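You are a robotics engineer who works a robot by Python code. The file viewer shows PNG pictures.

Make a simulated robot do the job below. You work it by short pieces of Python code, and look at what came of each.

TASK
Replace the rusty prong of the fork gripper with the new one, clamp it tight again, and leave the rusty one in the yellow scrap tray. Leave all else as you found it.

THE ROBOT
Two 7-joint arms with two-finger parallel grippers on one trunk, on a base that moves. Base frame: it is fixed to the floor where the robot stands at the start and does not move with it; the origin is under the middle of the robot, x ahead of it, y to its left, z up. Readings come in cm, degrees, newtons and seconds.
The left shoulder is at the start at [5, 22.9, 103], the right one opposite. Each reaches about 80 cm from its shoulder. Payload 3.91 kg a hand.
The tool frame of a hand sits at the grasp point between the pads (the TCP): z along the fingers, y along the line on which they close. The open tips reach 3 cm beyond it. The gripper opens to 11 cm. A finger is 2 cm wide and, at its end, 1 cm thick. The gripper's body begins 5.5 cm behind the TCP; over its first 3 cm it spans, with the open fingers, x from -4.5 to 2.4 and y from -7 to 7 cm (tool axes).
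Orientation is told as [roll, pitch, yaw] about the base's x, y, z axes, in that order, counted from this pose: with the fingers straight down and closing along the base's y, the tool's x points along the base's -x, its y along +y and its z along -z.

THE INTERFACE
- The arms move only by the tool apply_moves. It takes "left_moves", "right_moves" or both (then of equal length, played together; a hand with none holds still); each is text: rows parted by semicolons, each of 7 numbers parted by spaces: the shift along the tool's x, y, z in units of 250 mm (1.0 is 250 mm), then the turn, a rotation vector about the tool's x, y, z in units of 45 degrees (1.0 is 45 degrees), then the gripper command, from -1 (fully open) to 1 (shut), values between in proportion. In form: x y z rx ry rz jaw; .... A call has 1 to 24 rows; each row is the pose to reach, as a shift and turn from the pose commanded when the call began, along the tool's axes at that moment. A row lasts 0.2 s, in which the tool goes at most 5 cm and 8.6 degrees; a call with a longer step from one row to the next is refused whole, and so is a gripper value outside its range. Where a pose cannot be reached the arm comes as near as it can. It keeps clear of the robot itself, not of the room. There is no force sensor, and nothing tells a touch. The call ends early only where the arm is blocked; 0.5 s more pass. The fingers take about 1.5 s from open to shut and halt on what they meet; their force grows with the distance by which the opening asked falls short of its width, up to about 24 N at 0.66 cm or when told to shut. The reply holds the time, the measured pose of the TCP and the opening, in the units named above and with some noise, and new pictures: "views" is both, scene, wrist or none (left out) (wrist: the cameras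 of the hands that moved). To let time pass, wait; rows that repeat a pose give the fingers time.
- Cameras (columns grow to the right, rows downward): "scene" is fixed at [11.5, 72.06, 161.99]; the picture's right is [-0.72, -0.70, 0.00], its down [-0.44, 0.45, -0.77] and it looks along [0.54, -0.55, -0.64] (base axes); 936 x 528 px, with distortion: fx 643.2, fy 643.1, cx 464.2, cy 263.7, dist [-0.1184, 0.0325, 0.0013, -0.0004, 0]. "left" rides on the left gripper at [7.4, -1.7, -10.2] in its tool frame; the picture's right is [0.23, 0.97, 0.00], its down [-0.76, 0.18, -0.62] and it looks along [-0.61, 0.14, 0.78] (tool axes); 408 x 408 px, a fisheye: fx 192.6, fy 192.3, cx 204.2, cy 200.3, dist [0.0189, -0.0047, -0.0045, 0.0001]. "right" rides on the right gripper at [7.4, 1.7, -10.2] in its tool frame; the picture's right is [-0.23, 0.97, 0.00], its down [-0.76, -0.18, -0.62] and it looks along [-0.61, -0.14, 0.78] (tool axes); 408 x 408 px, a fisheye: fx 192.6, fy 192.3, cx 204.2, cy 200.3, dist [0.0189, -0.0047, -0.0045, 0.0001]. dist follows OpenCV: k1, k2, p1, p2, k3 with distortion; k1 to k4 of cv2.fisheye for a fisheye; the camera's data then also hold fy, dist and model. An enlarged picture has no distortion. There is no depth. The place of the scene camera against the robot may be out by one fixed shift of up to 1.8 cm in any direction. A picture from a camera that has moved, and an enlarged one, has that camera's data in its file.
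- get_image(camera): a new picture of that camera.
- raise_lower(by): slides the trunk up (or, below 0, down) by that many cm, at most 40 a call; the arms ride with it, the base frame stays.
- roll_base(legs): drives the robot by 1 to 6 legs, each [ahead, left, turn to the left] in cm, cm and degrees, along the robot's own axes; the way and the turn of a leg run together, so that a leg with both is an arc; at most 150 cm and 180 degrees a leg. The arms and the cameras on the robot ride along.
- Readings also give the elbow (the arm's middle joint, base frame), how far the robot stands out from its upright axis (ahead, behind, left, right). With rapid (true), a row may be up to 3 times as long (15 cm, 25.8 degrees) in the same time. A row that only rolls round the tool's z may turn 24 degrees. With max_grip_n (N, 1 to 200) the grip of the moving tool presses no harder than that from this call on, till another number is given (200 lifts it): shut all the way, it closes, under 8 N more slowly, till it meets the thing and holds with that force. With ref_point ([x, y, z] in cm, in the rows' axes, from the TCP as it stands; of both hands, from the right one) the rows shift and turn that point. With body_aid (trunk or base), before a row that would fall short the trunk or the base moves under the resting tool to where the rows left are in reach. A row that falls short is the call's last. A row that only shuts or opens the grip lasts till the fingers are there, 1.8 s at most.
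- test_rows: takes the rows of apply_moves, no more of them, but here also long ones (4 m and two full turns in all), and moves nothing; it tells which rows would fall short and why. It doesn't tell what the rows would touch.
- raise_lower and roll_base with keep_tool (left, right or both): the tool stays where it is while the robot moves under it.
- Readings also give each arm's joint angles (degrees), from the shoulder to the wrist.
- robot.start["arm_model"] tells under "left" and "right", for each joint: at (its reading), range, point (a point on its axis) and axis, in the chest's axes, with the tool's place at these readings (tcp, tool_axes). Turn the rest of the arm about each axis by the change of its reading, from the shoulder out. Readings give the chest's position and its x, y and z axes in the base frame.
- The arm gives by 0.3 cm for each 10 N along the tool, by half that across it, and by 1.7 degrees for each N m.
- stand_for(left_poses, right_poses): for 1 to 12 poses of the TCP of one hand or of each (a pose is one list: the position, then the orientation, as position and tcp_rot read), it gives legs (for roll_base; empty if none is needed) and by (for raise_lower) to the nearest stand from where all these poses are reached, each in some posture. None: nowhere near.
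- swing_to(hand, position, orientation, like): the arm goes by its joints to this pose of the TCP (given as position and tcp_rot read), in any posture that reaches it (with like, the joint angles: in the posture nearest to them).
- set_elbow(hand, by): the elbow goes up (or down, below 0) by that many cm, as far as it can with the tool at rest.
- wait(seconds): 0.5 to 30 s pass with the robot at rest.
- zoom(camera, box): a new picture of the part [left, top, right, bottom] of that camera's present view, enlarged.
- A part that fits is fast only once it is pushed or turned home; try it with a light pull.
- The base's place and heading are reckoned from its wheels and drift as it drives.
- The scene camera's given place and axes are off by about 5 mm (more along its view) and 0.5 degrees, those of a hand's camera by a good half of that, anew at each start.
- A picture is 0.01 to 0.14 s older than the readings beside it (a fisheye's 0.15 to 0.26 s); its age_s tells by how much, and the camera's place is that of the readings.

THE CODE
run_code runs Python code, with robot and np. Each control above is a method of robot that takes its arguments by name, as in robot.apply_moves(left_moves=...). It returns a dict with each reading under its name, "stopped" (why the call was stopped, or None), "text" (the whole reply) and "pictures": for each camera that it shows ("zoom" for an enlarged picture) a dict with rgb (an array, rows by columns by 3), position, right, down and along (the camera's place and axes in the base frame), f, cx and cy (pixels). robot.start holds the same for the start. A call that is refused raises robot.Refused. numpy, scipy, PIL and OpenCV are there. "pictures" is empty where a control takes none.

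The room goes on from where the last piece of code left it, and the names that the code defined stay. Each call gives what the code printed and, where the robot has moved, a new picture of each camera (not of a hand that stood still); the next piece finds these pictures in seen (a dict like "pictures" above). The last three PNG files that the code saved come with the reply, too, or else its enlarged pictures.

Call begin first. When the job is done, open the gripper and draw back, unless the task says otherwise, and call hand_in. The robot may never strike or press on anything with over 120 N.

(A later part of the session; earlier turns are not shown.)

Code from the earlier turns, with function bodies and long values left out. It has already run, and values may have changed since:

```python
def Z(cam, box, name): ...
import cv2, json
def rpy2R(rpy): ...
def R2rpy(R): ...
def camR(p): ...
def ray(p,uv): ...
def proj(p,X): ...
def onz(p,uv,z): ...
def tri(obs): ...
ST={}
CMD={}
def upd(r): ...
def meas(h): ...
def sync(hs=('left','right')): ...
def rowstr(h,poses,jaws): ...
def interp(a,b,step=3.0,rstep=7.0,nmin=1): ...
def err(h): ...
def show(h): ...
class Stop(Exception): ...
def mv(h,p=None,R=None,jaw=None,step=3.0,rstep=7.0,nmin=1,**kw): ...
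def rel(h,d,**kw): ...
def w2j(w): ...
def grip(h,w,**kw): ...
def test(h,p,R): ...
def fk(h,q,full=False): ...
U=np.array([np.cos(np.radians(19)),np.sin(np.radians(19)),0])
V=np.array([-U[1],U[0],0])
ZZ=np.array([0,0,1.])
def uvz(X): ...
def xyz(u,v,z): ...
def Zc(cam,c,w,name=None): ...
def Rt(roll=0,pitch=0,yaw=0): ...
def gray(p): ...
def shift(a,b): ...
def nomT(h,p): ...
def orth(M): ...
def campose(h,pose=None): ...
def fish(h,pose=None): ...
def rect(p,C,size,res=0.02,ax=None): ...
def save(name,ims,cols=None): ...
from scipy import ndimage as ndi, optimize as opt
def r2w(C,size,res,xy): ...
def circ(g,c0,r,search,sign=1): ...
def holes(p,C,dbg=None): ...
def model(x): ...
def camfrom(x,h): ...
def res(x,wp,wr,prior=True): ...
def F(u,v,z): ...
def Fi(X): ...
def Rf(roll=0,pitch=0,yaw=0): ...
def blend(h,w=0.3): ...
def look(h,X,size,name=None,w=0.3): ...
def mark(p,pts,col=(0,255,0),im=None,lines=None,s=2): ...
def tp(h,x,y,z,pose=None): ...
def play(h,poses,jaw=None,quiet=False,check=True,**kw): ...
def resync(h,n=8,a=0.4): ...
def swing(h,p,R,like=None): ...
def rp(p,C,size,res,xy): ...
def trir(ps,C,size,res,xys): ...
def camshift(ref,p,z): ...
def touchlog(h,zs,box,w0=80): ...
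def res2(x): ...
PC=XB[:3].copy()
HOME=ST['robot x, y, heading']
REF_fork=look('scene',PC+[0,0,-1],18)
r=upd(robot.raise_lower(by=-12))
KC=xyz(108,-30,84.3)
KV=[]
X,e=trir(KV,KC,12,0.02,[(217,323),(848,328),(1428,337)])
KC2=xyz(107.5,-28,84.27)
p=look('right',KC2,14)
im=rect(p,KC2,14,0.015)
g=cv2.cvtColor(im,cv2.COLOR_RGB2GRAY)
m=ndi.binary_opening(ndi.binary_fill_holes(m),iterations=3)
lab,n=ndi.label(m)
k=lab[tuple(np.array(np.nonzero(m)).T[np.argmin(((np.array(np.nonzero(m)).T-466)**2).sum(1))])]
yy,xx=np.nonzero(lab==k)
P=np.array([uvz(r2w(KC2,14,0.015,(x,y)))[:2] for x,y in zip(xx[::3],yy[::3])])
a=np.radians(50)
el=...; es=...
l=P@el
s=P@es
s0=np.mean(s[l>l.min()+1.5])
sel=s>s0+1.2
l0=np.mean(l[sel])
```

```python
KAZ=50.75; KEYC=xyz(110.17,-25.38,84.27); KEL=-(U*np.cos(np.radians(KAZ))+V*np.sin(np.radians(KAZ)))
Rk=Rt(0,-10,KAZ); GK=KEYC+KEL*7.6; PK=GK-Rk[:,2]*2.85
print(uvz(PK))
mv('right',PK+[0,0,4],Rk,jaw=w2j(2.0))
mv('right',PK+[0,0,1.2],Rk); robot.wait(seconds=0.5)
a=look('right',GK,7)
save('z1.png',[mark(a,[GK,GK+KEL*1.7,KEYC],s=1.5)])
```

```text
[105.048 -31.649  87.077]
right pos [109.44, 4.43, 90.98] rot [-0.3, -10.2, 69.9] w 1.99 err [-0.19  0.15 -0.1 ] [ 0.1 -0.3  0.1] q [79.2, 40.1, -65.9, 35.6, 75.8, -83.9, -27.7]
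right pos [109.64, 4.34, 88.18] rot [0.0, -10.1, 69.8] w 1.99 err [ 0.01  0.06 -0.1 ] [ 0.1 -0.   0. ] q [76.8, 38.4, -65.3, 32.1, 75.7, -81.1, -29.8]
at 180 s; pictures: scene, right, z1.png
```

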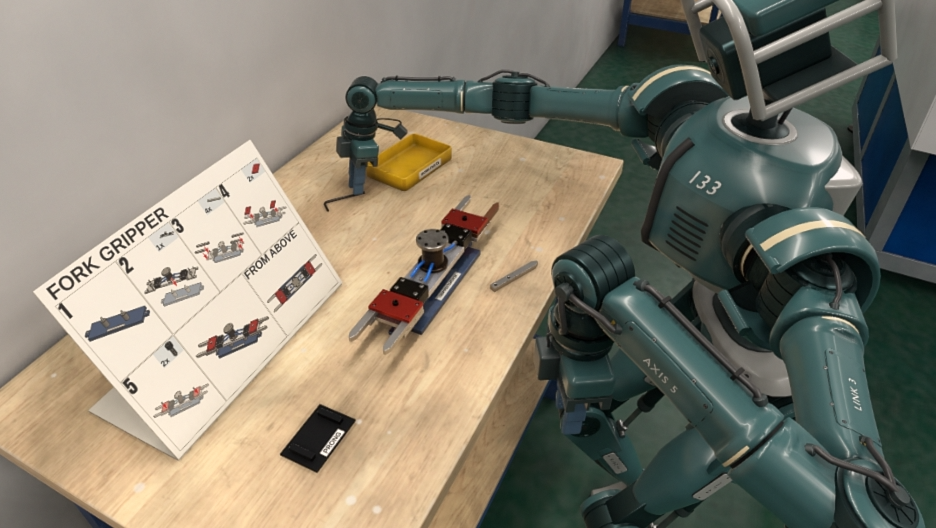

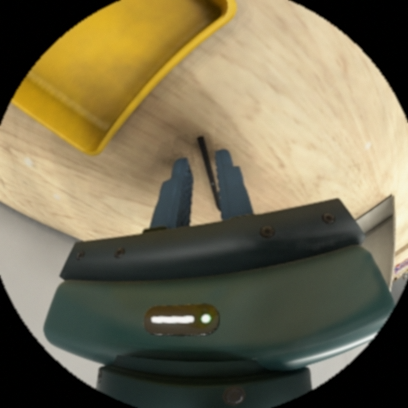

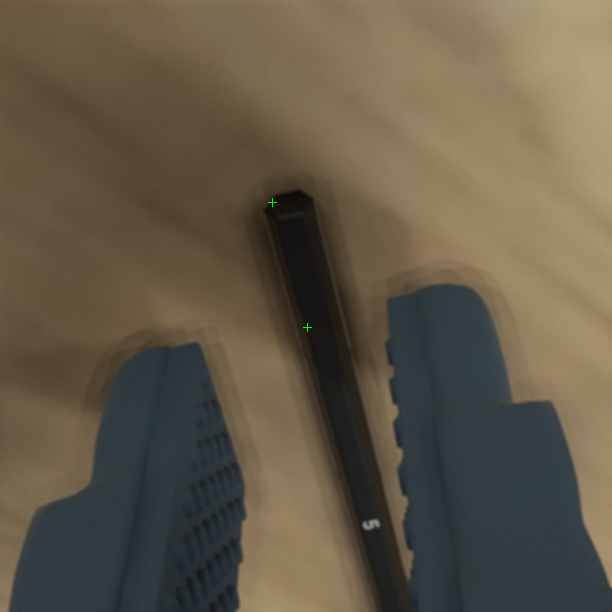

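```python
rel('right',Rk[:,1]*0.18+[0,0,-0.4]); robot.wait(seconds=0.5)
c=touchlog('right',np.arange(87.75,86.7,-0.15),(300,120))
a=look('right',GK,7);save('z1.png',[a])
```

```text
right pos [109.57, 4.44, 87.83] rot [-0.1, -10.1, 69.8] w 1.99 err [ 0.11  0.1  -0.05] [ 0.1 -0.1  0. ] q [76.2, 38.9, -65.2, 33.5, 75.6, -80.8, -29.0]
87.75 87.71 shift [2.8 2.5] [2.8 2.5] 0.98
87.6 87.48 shift [4.4 3.3] [7.2 5.8] 0.98
87.45 87.33 shift [2.1 1.7] [9.3 7.5] 0.98
87.3 87.35 shift [0.8 1.9] [10.1  9.4] 0.98
87.15 87.08 shift [-1.7  6.9] [ 8.4 16.2] 0.98
87.0 87.08 shift [-0.2  0. ] [ 8.2 16.3] 0.98
86.85 87.08 shift [-0.1  0.1] [ 8.1 16.3] 0.98
at 187 s; pictures: scene, right, z1.png
```

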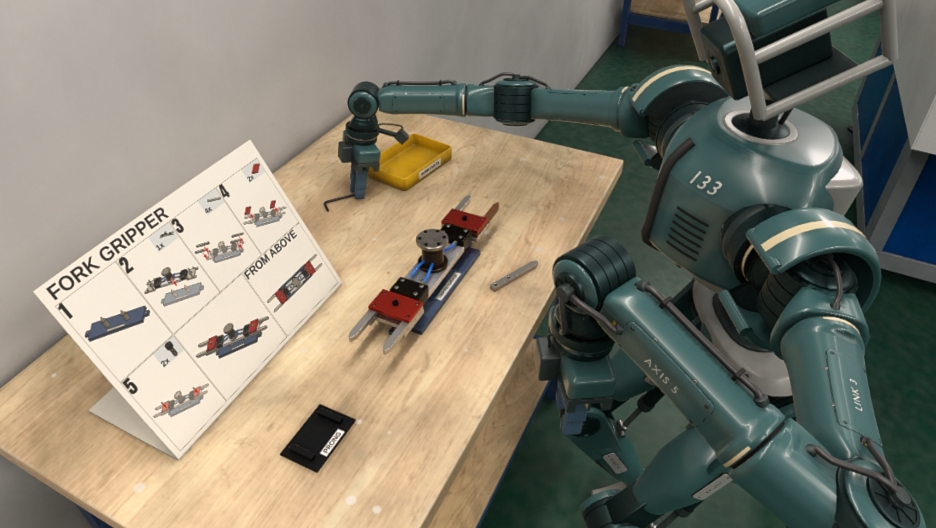

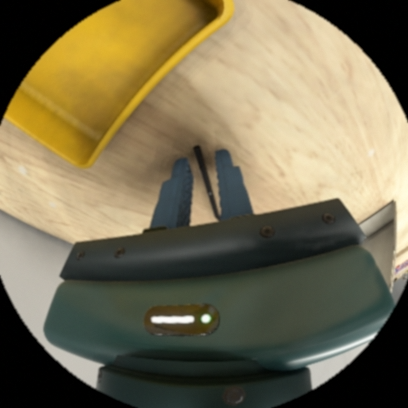

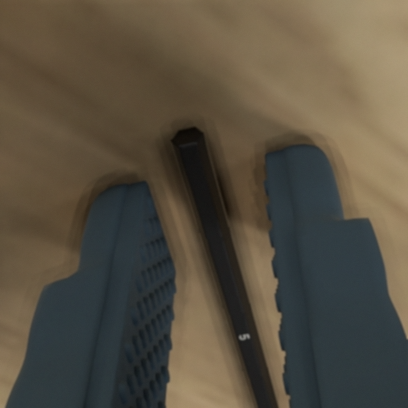

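```python
p=CMD['right'][0].copy();p[2]=87.14; mv('right',p)
KEY_PICK=(CMD['right'][0].copy(),CMD['right'][1].copy()); KEY_STAND=(ST['robot x, y, heading'],ST['chest position'])
grip('right',0); upd(robot.wait(seconds=0.5))
a=look('right',GK,7); s1=Zc('scene',(345,195),156)
rel('right',[0,0,1],step=0.5); rel('right',[0,0,4]); robot.wait(seconds=0.5)
b=look('right',tp('right',0,0,2.8),7); s2=Zc('scene',(345,185),156)
save('z1.png',[a,b]); save('z2.png',[s1['rgb'][:,150:750],s2['rgb'][:,150:750]])
```

```text
right pos [109.38, 4.5, 87.08] rot [0.0, -10.0, 69.8] w 1.96 err [-0.08  0.16 -0.06] [-0.  0.  0.] q [75.3, 38.8, -64.9, 33.5, 75.6, -80.2, -29.0]
right pos [109.36, 4.32, 87.57] rot [0.0, -10.2, 69.8] w 0.01 err [-0.1  -0.02  0.43] [ 0.2 -0.1  0. ] q [75.6, 39.1, -64.8, 33.9, 75.6, -80.5, -28.9]
right pos [109.37, 4.25, 88.04] rot [0.0, -10.0, 69.8] w 0.01 err [-0.09 -0.09 -0.1 ] [-0.  0.  0.] q [76.0, 39.4, -64.8, 34.6, 75.3, -81.3, -28.4]
right pos [109.3, 4.47, 91.91] rot [0.0, -10.1, 69.8] w 0.01 err [-0.16  0.13 -0.23] [ 0.1 -0.   0. ] q [79.4, 40.4, -64.1, 36.8, 74.5, -85.7, -27.1]
at 191 s; pictures: scene, right, z1.png, z2.png
```

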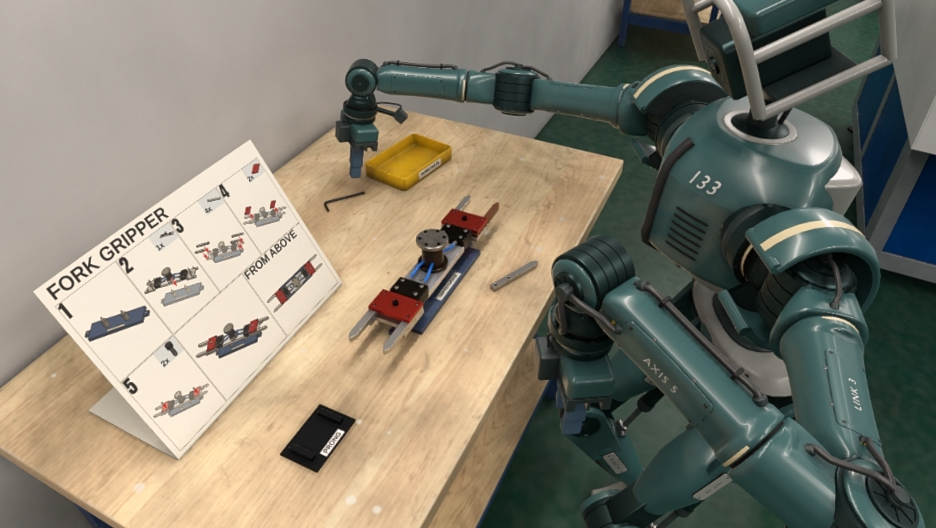

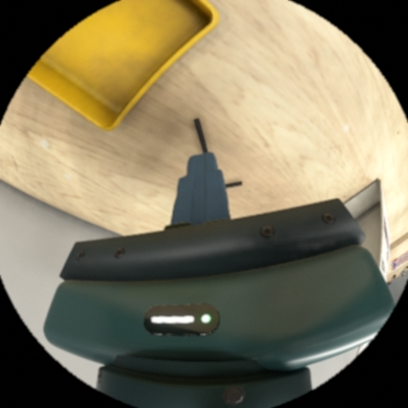

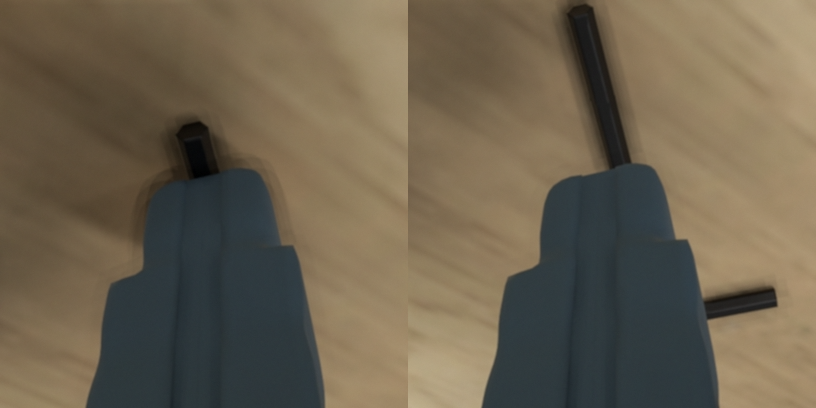

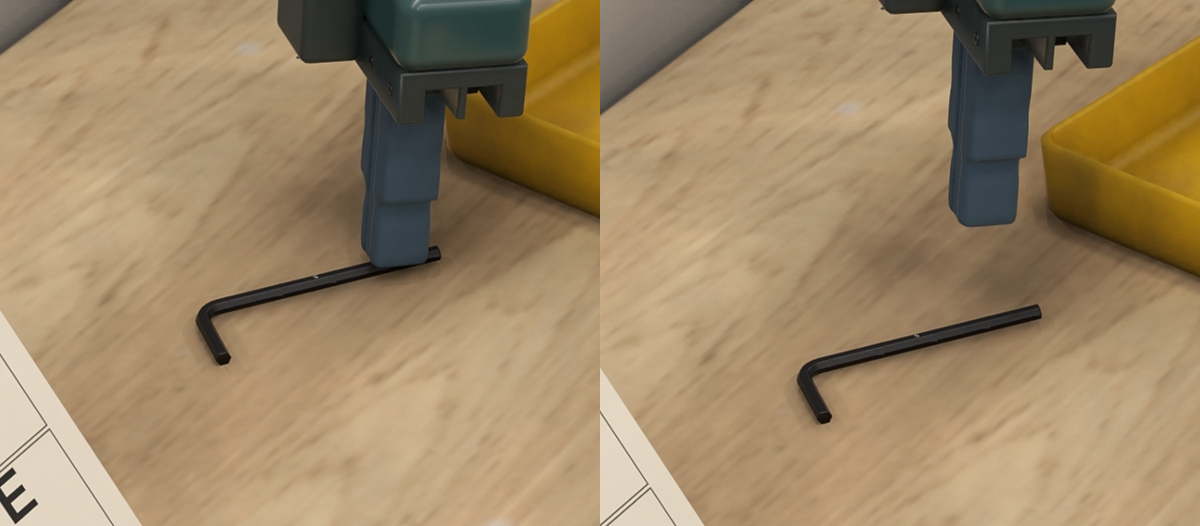

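```python
rel('right',[0,0,3],jaw=w2j(2.0))
r=upd(robot.roll_base(legs=[[2.8,-1.2,0]])); print(r['stopped'],ST['robot x, y, heading'],uvz(np.array(ST['chest position']))); sync()
Rk=Rt(0,0,KAZ)
print(test('right',GK+[0,0,2.8],Rk)); print(test('right',GK+[0,0,7],Rk))
```

```text
right pos [109.34, 4.52, 94.89] rot [0.0, -10.0, 69.8] w 1.98 err [-0.12  0.18 -0.25] [-0.  0.  0.] q [82.4, 40.5, -63.6, 37.0, 73.8, -89.0, -27.0]
None [36.84, -10.86, 48.6] [ 31.184 -22.562 112.56 ]
every row is in reach
every row is in reach
at 194 s; pictures: scene, right, left
```

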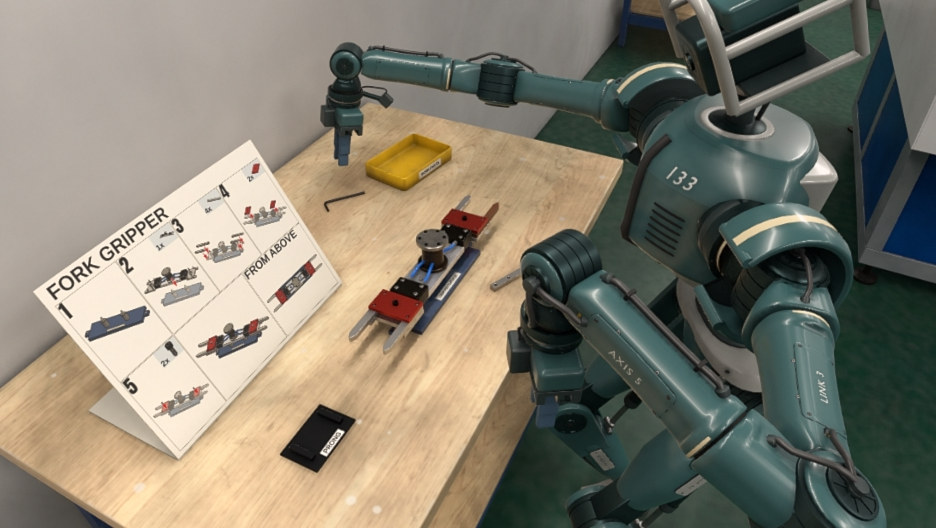

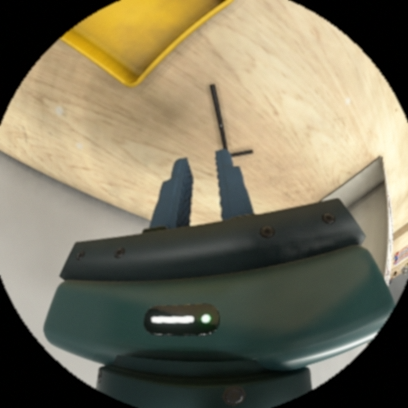

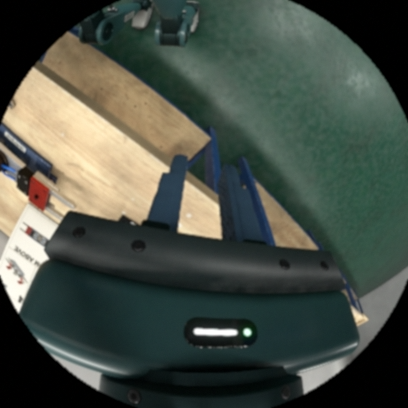

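```python
mv('right',GK+[0,0,7],Rk); resync('right',6,0.3)
mv('right',GK+[0,0,3.6],Rk); robot.wait(seconds=0.5)
a=look('right',GK,7)
save('z1.png',[mark(a,[GK,GK+KEL*1.7,GK-KEL*2.8,tp('right',1,0,3.05),tp('right',1,1,3.05),tp('right',1,-1,3.05)],s=2)])
```

```text
right pos [109.94, 4.56, 91.32] rot [0.1, -0.3, 69.9] w 1.98 err [ 0.14 -0.18  0.05] [ 0.3 -0.   0.2] q [79.7, 39.0, -66.2, 37.9, 71.7, -93.8, -24.3]
resync right [-0.11 -0.13  0.02  0.22  0.17  0.03]
right pos [109.95, 4.91, 87.78] rot [-0.3, 0.2, 69.7] w 1.98 err [ 0.15  0.17 -0.09] [-0.3 -0.2 -0. ] q [76.7, 36.8, -65.7, 34.2, 70.4, -90.2, -25.7]
at 199 s; pictures: scene, right, z1.png
```

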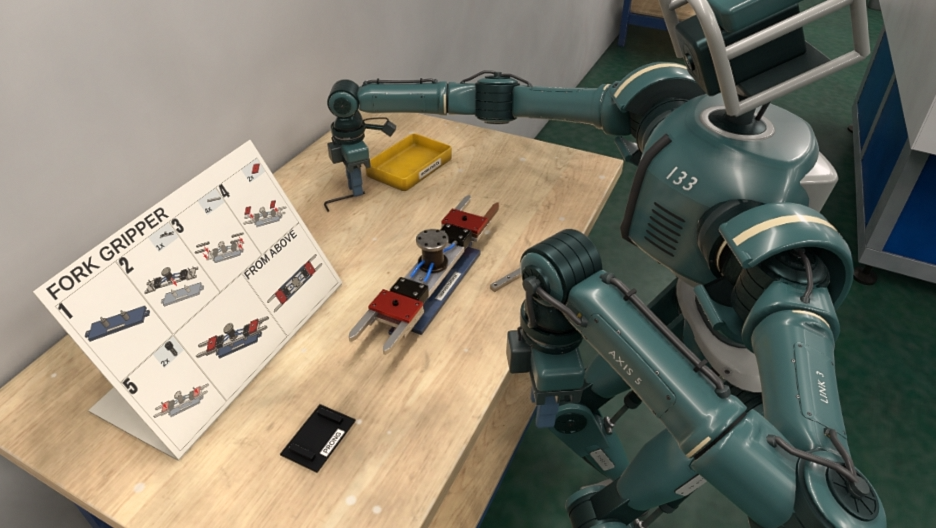

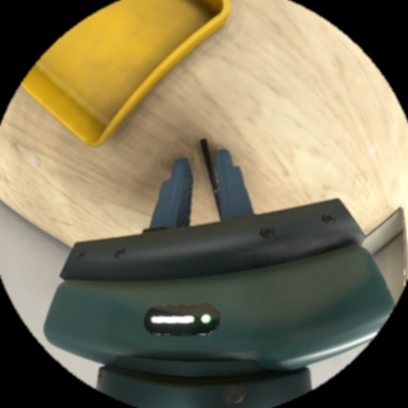

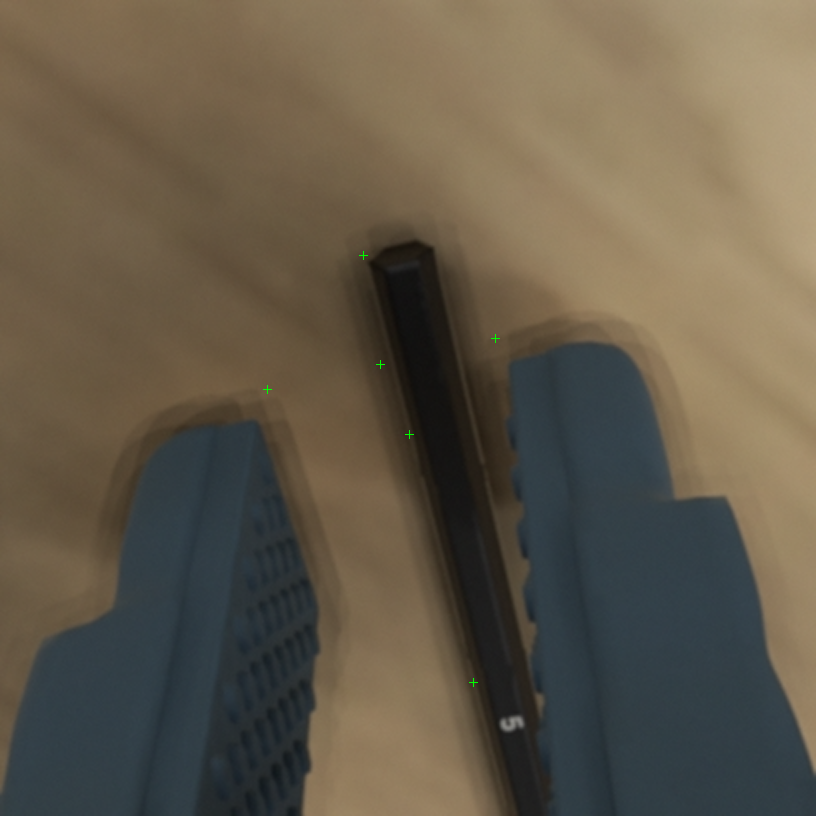

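```python
rel('right',Rk[:,1]*0.33+[0,0,-0.4]); robot.wait(seconds=0.5)
c=touchlog('right',np.arange(87.3,86.7,-0.15),(300,120))
grip('right',1.0); upd(robot.wait(seconds=0.5)); show('right')
a=look('right',GK,5);save('z1.png',[mark(a,[tp('right',1,0,2.8),tp('right',-1,0,2.8)])])
```

```text
right pos [109.63, 5.02, 87.44] rot [-0.3, 0.1, 69.6] w 1.98 err [ 0.14  0.17 -0.03] [-0.2 -0.2 -0.1] q [76.0, 37.3, -65.6, 35.7, 70.5, -90.0, -24.8]
87.3 87.31 shift [2.  1.1] [2.  1.1] 0.98
87.15 87.15 shift [2.6 0.7] [4.6 1.8] 0.98
87.0 87.08 shift [2.1 7.6] [6.7 9.4] 0.98
86.85 87.06 shift [ 0.1 -0.7] [6.8 8.7] 0.98
right pos [109.56, 4.97, 86.95] rot [-0.2, 0.1, 69.7] w 1.0 err [0.07 0.12 0.1 ] [-0.2 -0.2 -0. ] q [75.3, 37.4, -65.4, 36.0, 70.6, -89.6, -24.7]
right pos [109.57, 4.97, 86.95] rot [-0.1, 0.0, 69.8] w 1.01 err [0.08 0.12 0.1 ] [-0.  -0.1  0. ] q [75.3, 37.4, -65.4, 36.0, 70.6, -89.6, -24.7]
at 205 s; pictures: scene, right, z1.png
```

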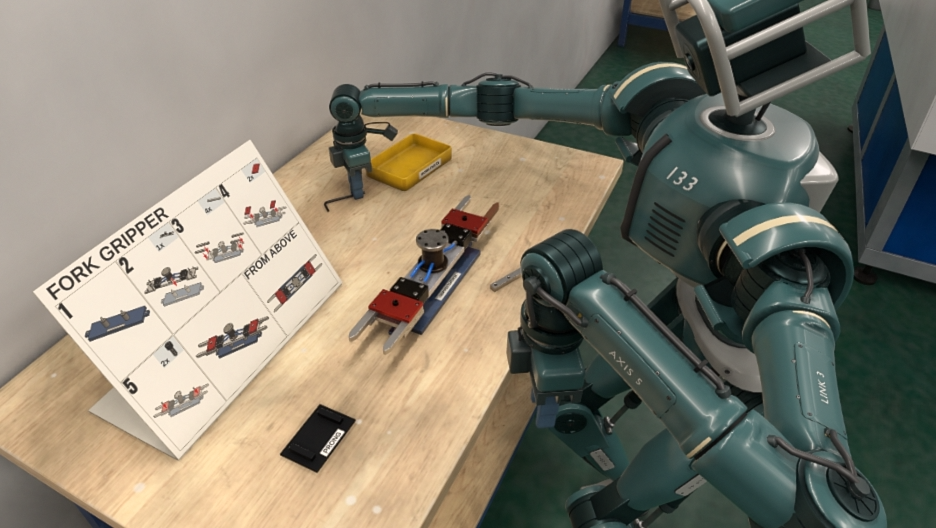

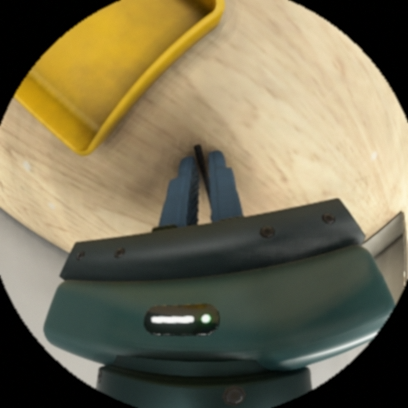

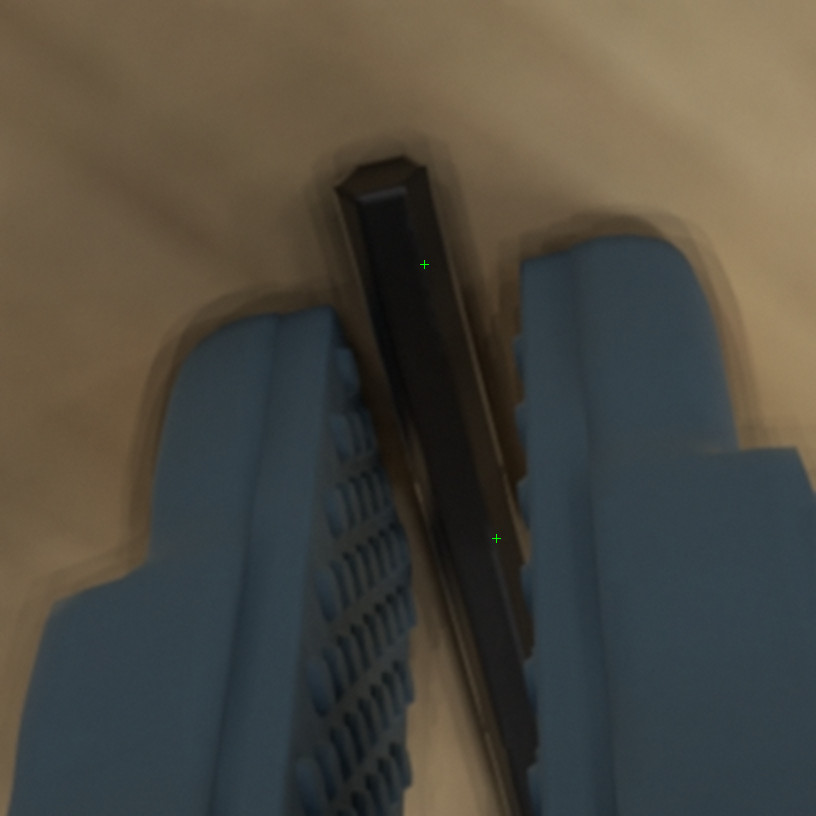

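```python
KEY_PICK=(CMD['right'][0].copy(),CMD['right'][1].copy()); KEY_STAND=(ST['robot x, y, heading'],ST['chest position'])
grip('right',0.66); upd(robot.wait(seconds=0.7)); show('right')
a=look('right',GK,5)
grip('right',0.33); upd(robot.wait(seconds=0.7)); show('right')
b=look('right',GK,5);save('z1.png',[a,b])
```

```text
right pos [109.6, 4.96, 86.95] rot [-0.1, 0.0, 69.7] w 0.75 err [0.11 0.11 0.1 ] [-0.  -0.1 -0. ] q [75.3, 37.4, -65.3, 35.9, 70.6, -89.5, -24.7]
right pos [109.6, 4.96, 86.95] rot [0.0, 0.0, 69.7] w 0.75 err [0.11 0.11 0.1 ] [ 0.  0. -0.] q [75.4, 37.3, -65.4, 35.9, 70.6, -89.5, -24.7]
right pos [109.61, 4.96, 86.95] rot [-0.1, 0.0, 69.7] w 0.54 err [0.12 0.11 0.1 ] [-0.  -0.1 -0. ] q [75.3, 37.4, -65.3, 36.0, 70.6, -89.5, -24.6]
right pos [109.61, 4.96, 86.95] rot [-0.1, -0.1, 69.7] w 0.54 err [0.12 0.11 0.1 ] [ 0.1 -0.1 -0.1] q [75.3, 37.4, -65.3, 36.0, 70.6, -89.5, -24.6]
at 208 s; pictures: scene, right, z1.png
```

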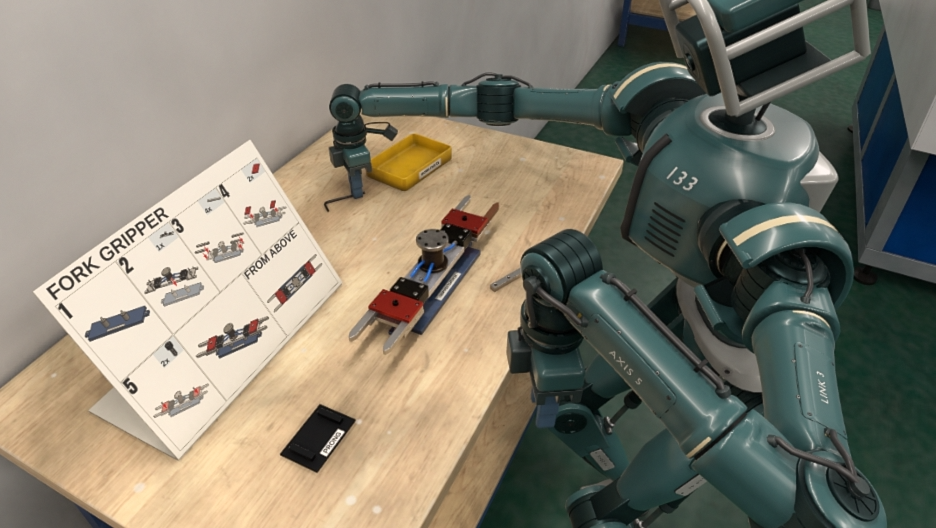

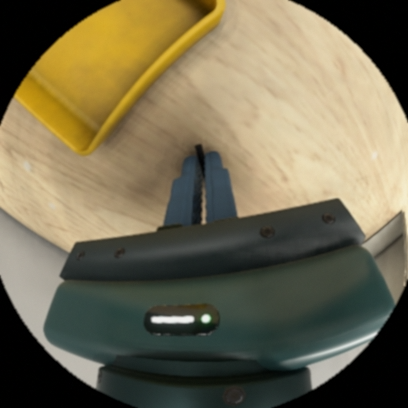

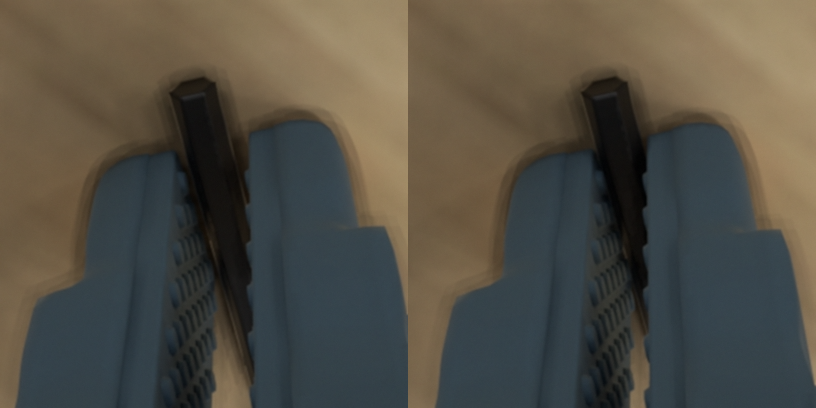

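```python
rel('right',[0,0,0.8],step=0.2); robot.wait(seconds=0.5)
b=look('right',tp('right',0,0,2.8),7); s2=Zc('scene',(345,195),156)
save('z1.png',[b,s2['rgb'][:,150:750]])
```

```text
right pos [109.62, 4.99, 87.75] rot [-0.1, 0.0, 69.7] w 0.54 err [0.13 0.14 0.1 ] [-0.  -0.1 -0. ] q [75.9, 37.6, -65.2, 36.5, 70.4, -90.4, -24.3]
at 210 s; pictures: scene, right, z1.png
```

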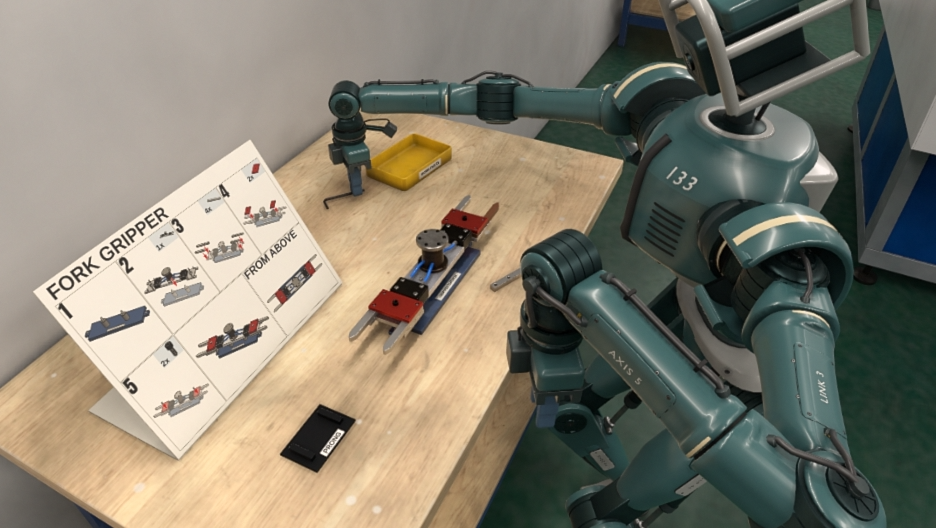

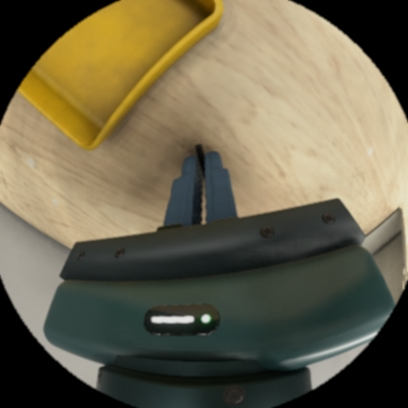

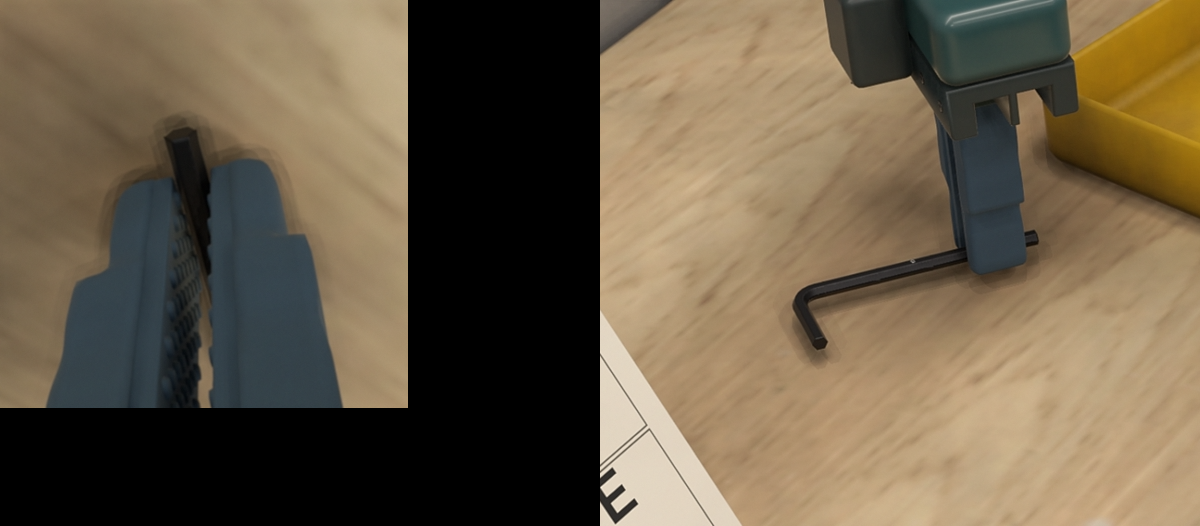

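```python
rel('right',[0,0,1.5],step=0.5); robot.wait(seconds=0.5)
s1=Zc('scene',(345,190),156)
upd(robot.wait(seconds=8)); show('right')
s2=Zc('scene',(345,190),156)
save('z1.png',[s1['rgb'][:,150:750],s2['rgb'][:,150:750]])
```

```text
right pos [109.57, 4.83, 89.3] rot [-0.1, 0.0, 69.7] w 0.54 err [ 0.08 -0.02  0.15] [-0.  -0.1 -0. ] q [77.2, 38.2, -64.9, 37.5, 70.2, -92.2, -24.0]
right pos [109.56, 4.84, 89.25] rot [-0.1, 0.0, 69.7] w 0.54 err [ 0.07 -0.01  0.1 ] [-0.  -0.1 -0. ] q [77.2, 38.1, -64.9, 37.5, 70.2, -92.1, -24.0]
at 219 s; pictures: scene, right, z1.png
```

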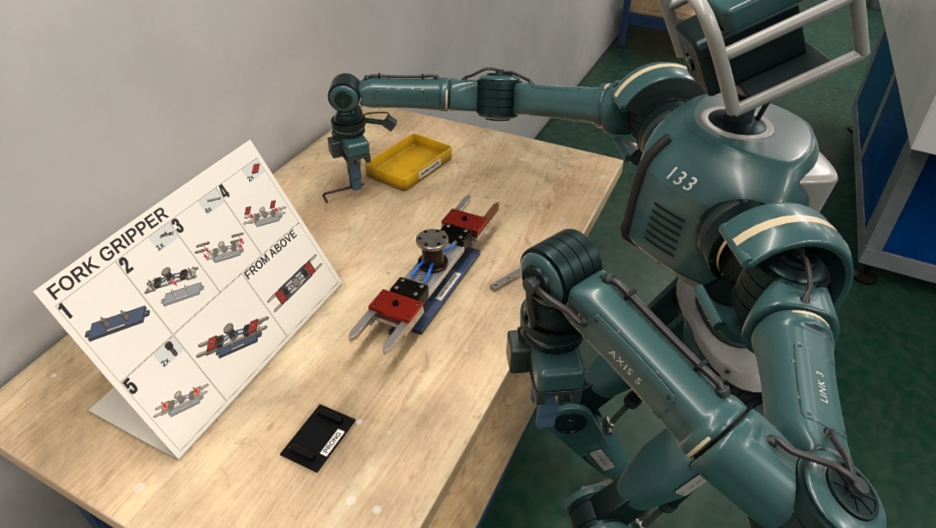

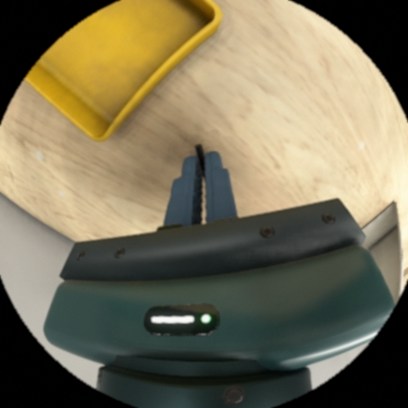

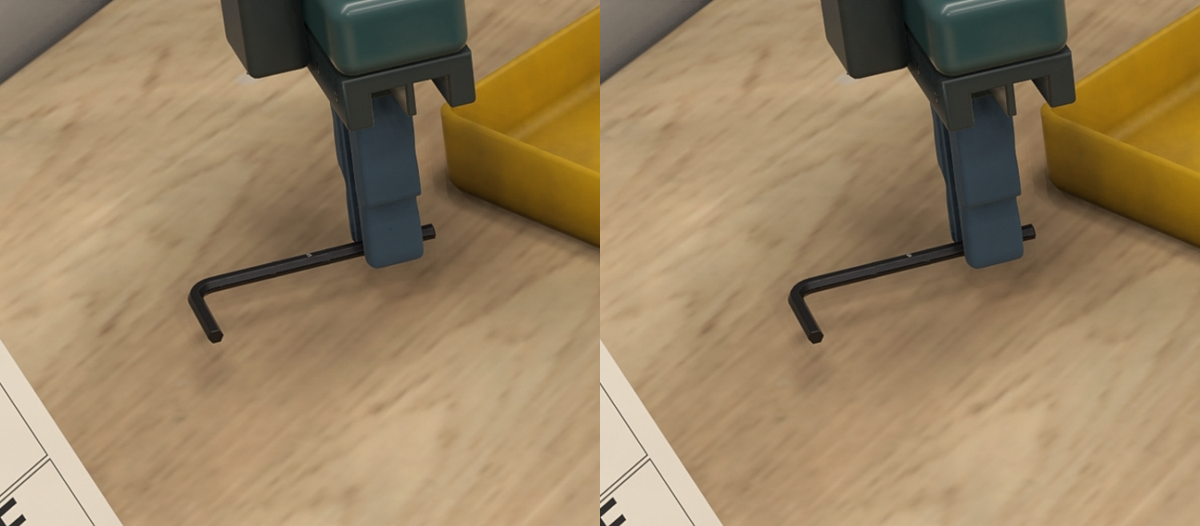

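```python
mv('right',xyz(102,-32,94),step=1.5)
mv('right',xyz(90,-32,95),step=2)
r=upd(robot.raise_lower(by=9)); sync()
print(ST['robot x, y, heading'],ST['right_gripper_width'])
r=upd(robot.roll_base(legs=[[0,0,-29.6]])); sync(); print(r['stopped'],ST['robot x, y, heading'],uvz(np.array(ST['chest position'])),ST['right_gripper_width'])
for h in('left','right'): print(uvz(meas(h)[0]),ST[h+'_joint angles'])
```

```text
right pos [106.95, 3.0, 94.02] rot [-0.2, -0.1, 69.7] w 0.54 err [0.09 0.05 0.02] [ 0.  -0.2 -0.1] q [78.3, 47.6, -65.0, 56.7, 74.2, -98.9, -14.7]
right pos [95.5, -1.0, 95.12] rot [-0.2, -0.1, 69.7] w 0.54 err [-0.01 -0.04  0.12] [ 0.  -0.2 -0.1] q [69.5, 63.9, -60.2, 96.2, 82.0, -101.9, 8.3]
[36.85, -10.86, 48.6] 0.54
None [36.62, -11.16, 20.2] [ 31.121 -22.529 121.4  ] 0.54
[ 64.552   7.111 112.9  ] [95.2, 72.1, -73.3, 125.8, 104.5, -106.4, 55.8]
[ 78.128 -59.276 104.04 ] [71.2, 64.1, -62.0, 95.9, 82.8, -101.7, 8.3]
at 226 s; pictures: scene, right, left
```

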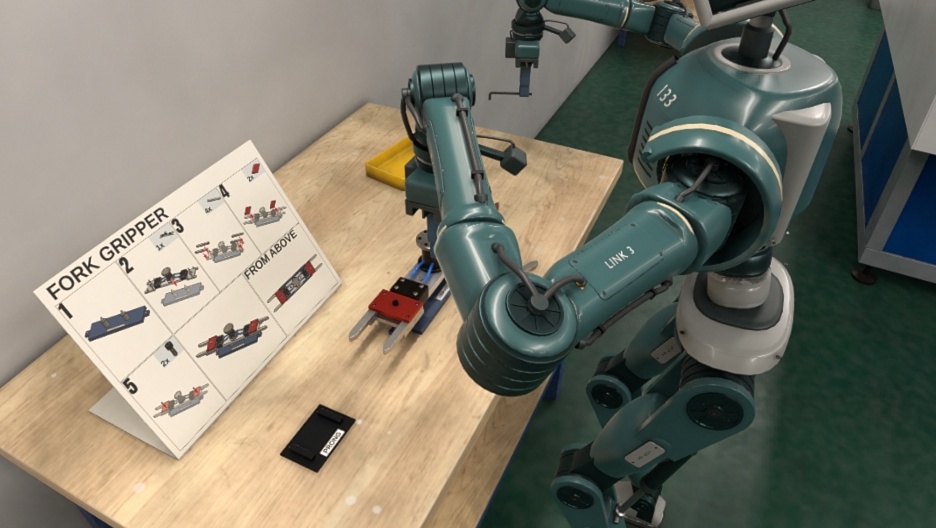

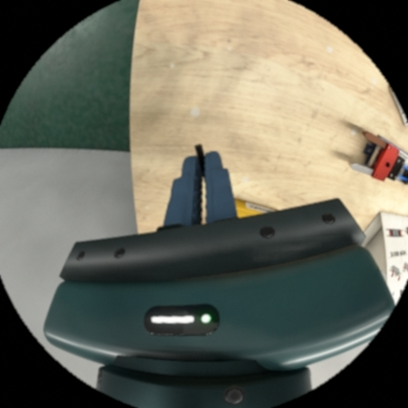

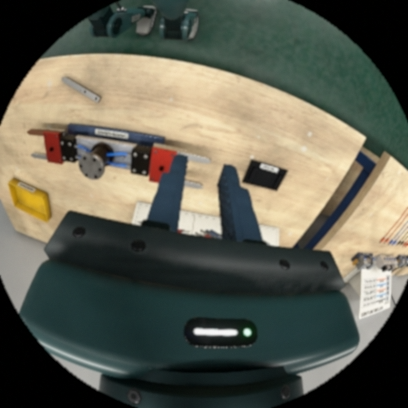

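```python
def azv(a): return U*np.cos(np.radians(a))+V*np.sin(np.radians(a))
AL=70
zA=azv(AL);yA=-ZZ;xA=np.cross(yA,zA);RA=np.array([xA,yA,zA]).T
HP=xyz(66,-30,101)          # point of the key's long arm that the left hand takes
PA_=HP-RA@np.array([-3.9,0,2.8])
mv('right',xyz(72,-50,103),Rt(0,0,90),step=2,rstep=6)
mv('right',xyz(70,-44,103),Rt(0,0,AL+90),step=2,rstep=6)
mv('right',PA_,RA,step=2,rstep=5)
print(ST['right_elbow'],uvz(np.array(ST['right_elbow'])))
```

```text
right pos [84.44, -23.83, 103.09] rot [-0.1, -0.1, 109.2] w 0.54 err [0.08 0.01 0.09] [ 0.1 -0.1  0.2] q [68.3, 62.6, -62.4, 116.2, 84.6, -101.4, -38.7]
right pos [80.33, -18.87, 103.11] rot [0.1, 0.3, 179.0] w 0.54 err [-0.18 -0.06  0.11] [-0.1 -0.3 -0. ] q [70.4, 55.1, -65.5, 121.5, 84.5, -102.7, -95.8]
right pos [76.03, -9.74, 101.14] rot [-90.4, 0.0, 179.1] w 0.54 err [0.01 0.01 0.14] [ 0.4 -0.   0.1] q [-5.1, 48.3, -18.0, 121.5, 127.0, -34.8, -172.5]
[56.75, -52.42, 100.28] [ 36.592 -68.04  100.28 ]
at 235 s; pictures: scene, right
```

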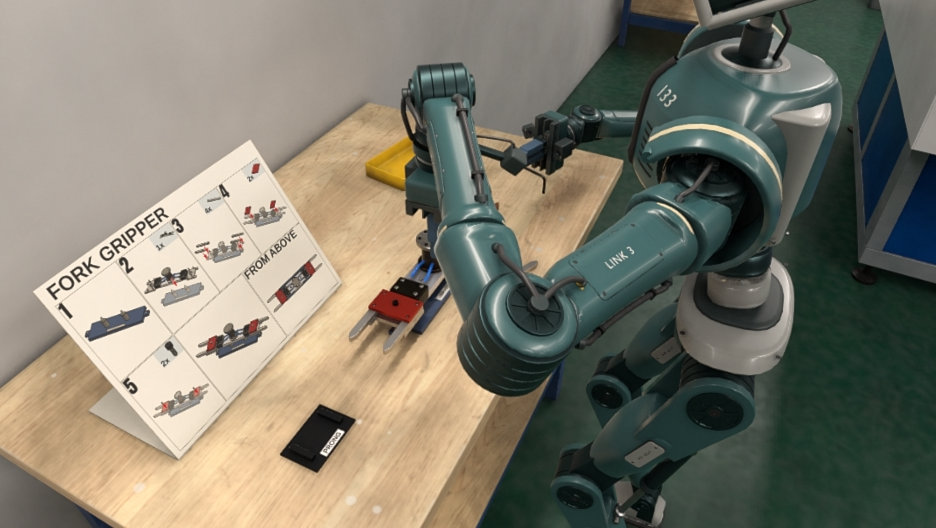

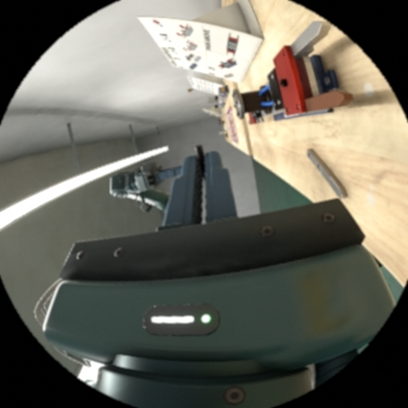

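```python
RB=Rt(0,0,AL-90)
mv('left',xyz(66,-12,110),Rt(0,0,-20),jaw=w2j(3)); resync('left',6)
def keypts(pose):
    p,R=pose; return [p+R@np.array(x) for x in [(1.7,0,2.8),(-7.6,0,2.8),(-7.6,3.25,2.8)]]
HV=[]
kp=keypts(blend('right')); kc=(kp[0]+kp[1])/2+[0,0,-1]
mv('left',HP+azv(AL)*9+[0,0,3],Rt(0,-20,AL-180)); robot.wait(seconds=0.5)
HV.append(look('left',kc,13))
mv('left',HP+azv(AL)*4+[0,0,8],RB); robot.wait(seconds=0.5)
HV.append(look('left',kc,13))
s=look('scene',kc,20)
save('z1.png',[mark(p,kp,lines=[(0,1),(1,2)]) for p in HV]); save('z2.png',[mark(s,kp,lines=[(0,1),(1,2)],s=1)])
```

```text
left pos [66.42, 10.09, 109.87] rot [0.1, 0.1, -1.1] w 2.99 err [ 0.11 -0.05 -0.13] [ 0.1  0.1 -0.1] q [93.4, 35.3, -78.2, 120.7, 99.5, -100.5, 65.5]
resync left [ 0.1  -0.06 -0.03  0.03  0.05 -0.1 ]
left pos [72.28, 1.89, 104.17] rot [0.3, -20.0, -91.1] w 2.99 err [-0.05 -0.23  0.17] [-0.  -0.3  0. ] q [78.2, 26.9, -76.0, 109.1, 92.8, -84.1, -30.3]
left pos [72.16, -3.04, 109.05] rot [0.0, -0.1, -0.6] w 2.99 err [-0.08 -0.16  0.05] [-0.  -0.1  0.4] q [94.2, 8.4, -81.2, 101.2, 95.9, -98.4, 73.0]
at 249 s; pictures: scene, left, z1.png, z2.png
```

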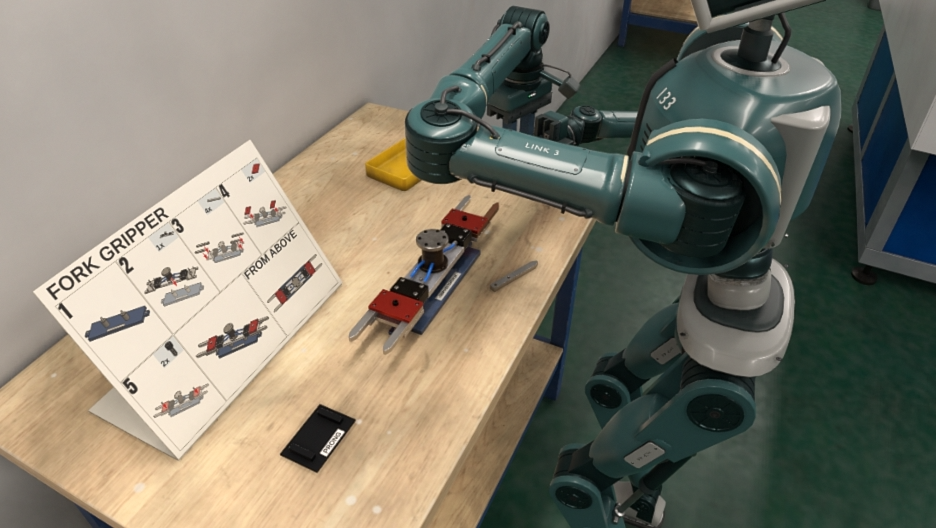

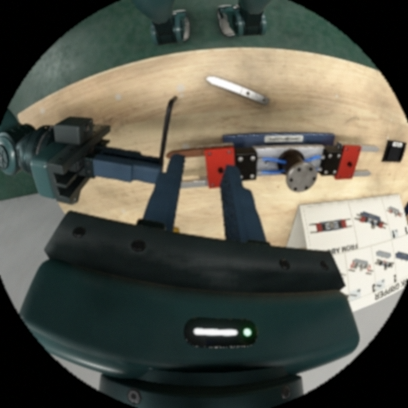

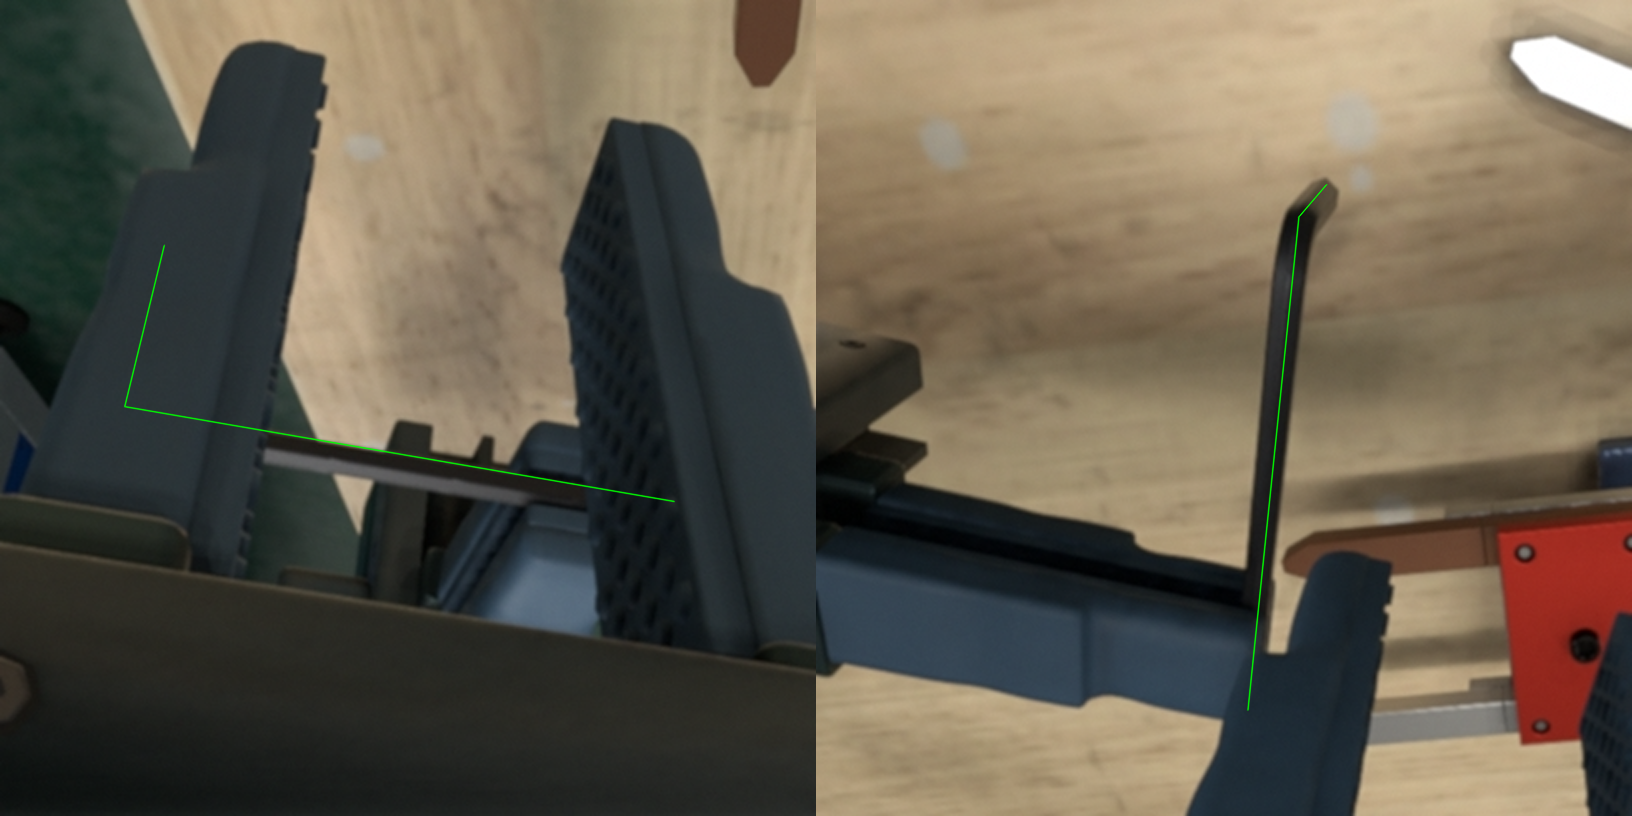

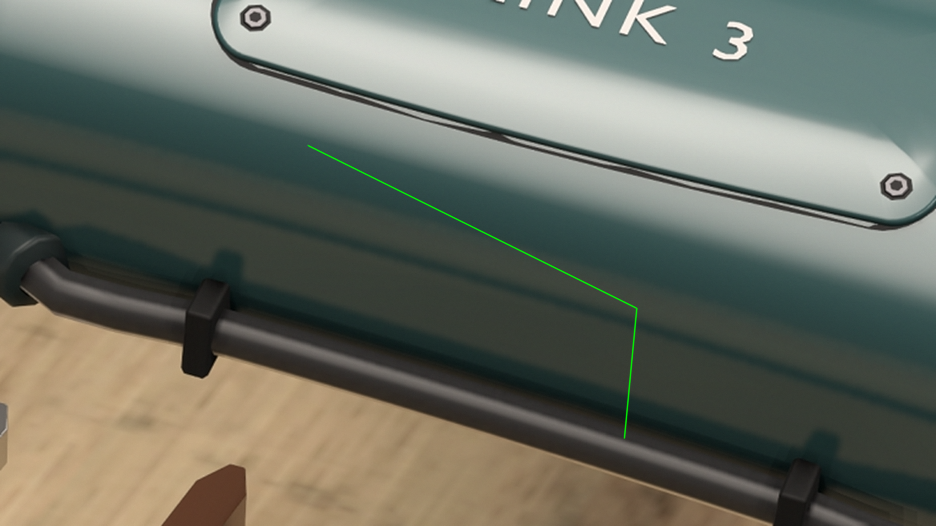

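```python
mv('left',HP+[0,0,6],RB,jaw=w2j(2.0),step=2)
mv('left',HP+[0,0,2.3],RB,step=1); robot.wait(seconds=0.5)
kp=[x+[0,0,0.3] for x in keypts(blend('right'))]
a=look('left',tp('left',2,0,2.3),9); b=look('right',HP,9)
save('z1.png',[mark(a,[tp('left',x,0,2.0) for x in(-1,1,3.7)]+[tp('left',3.7,0,5.25)]),mark(b,[tp('left',x,0,2.0) for x in(-1,1,3.7)]+[tp('left',3.7,0,5.25)])])
```

```text
left pos [72.28, -7.04, 107.09] rot [0.1, -0.1, -0.7] w 1.97 err [ 0.11 -0.16  0.09] [ 0.1 -0.1  0.3] q [92.7, 1.6, -83.3, 97.7, 93.5, -96.4, 75.8]
left pos [72.14, -7.01, 103.37] rot [0.0, 0.0, -0.8] w 1.97 err [-0.03 -0.13  0.07] [ 0.  -0.   0.2] q [89.1, 2.0, -86.6, 98.8, 89.5, -93.4, 76.1]
at 251 s; pictures: scene, left, z1.png
```

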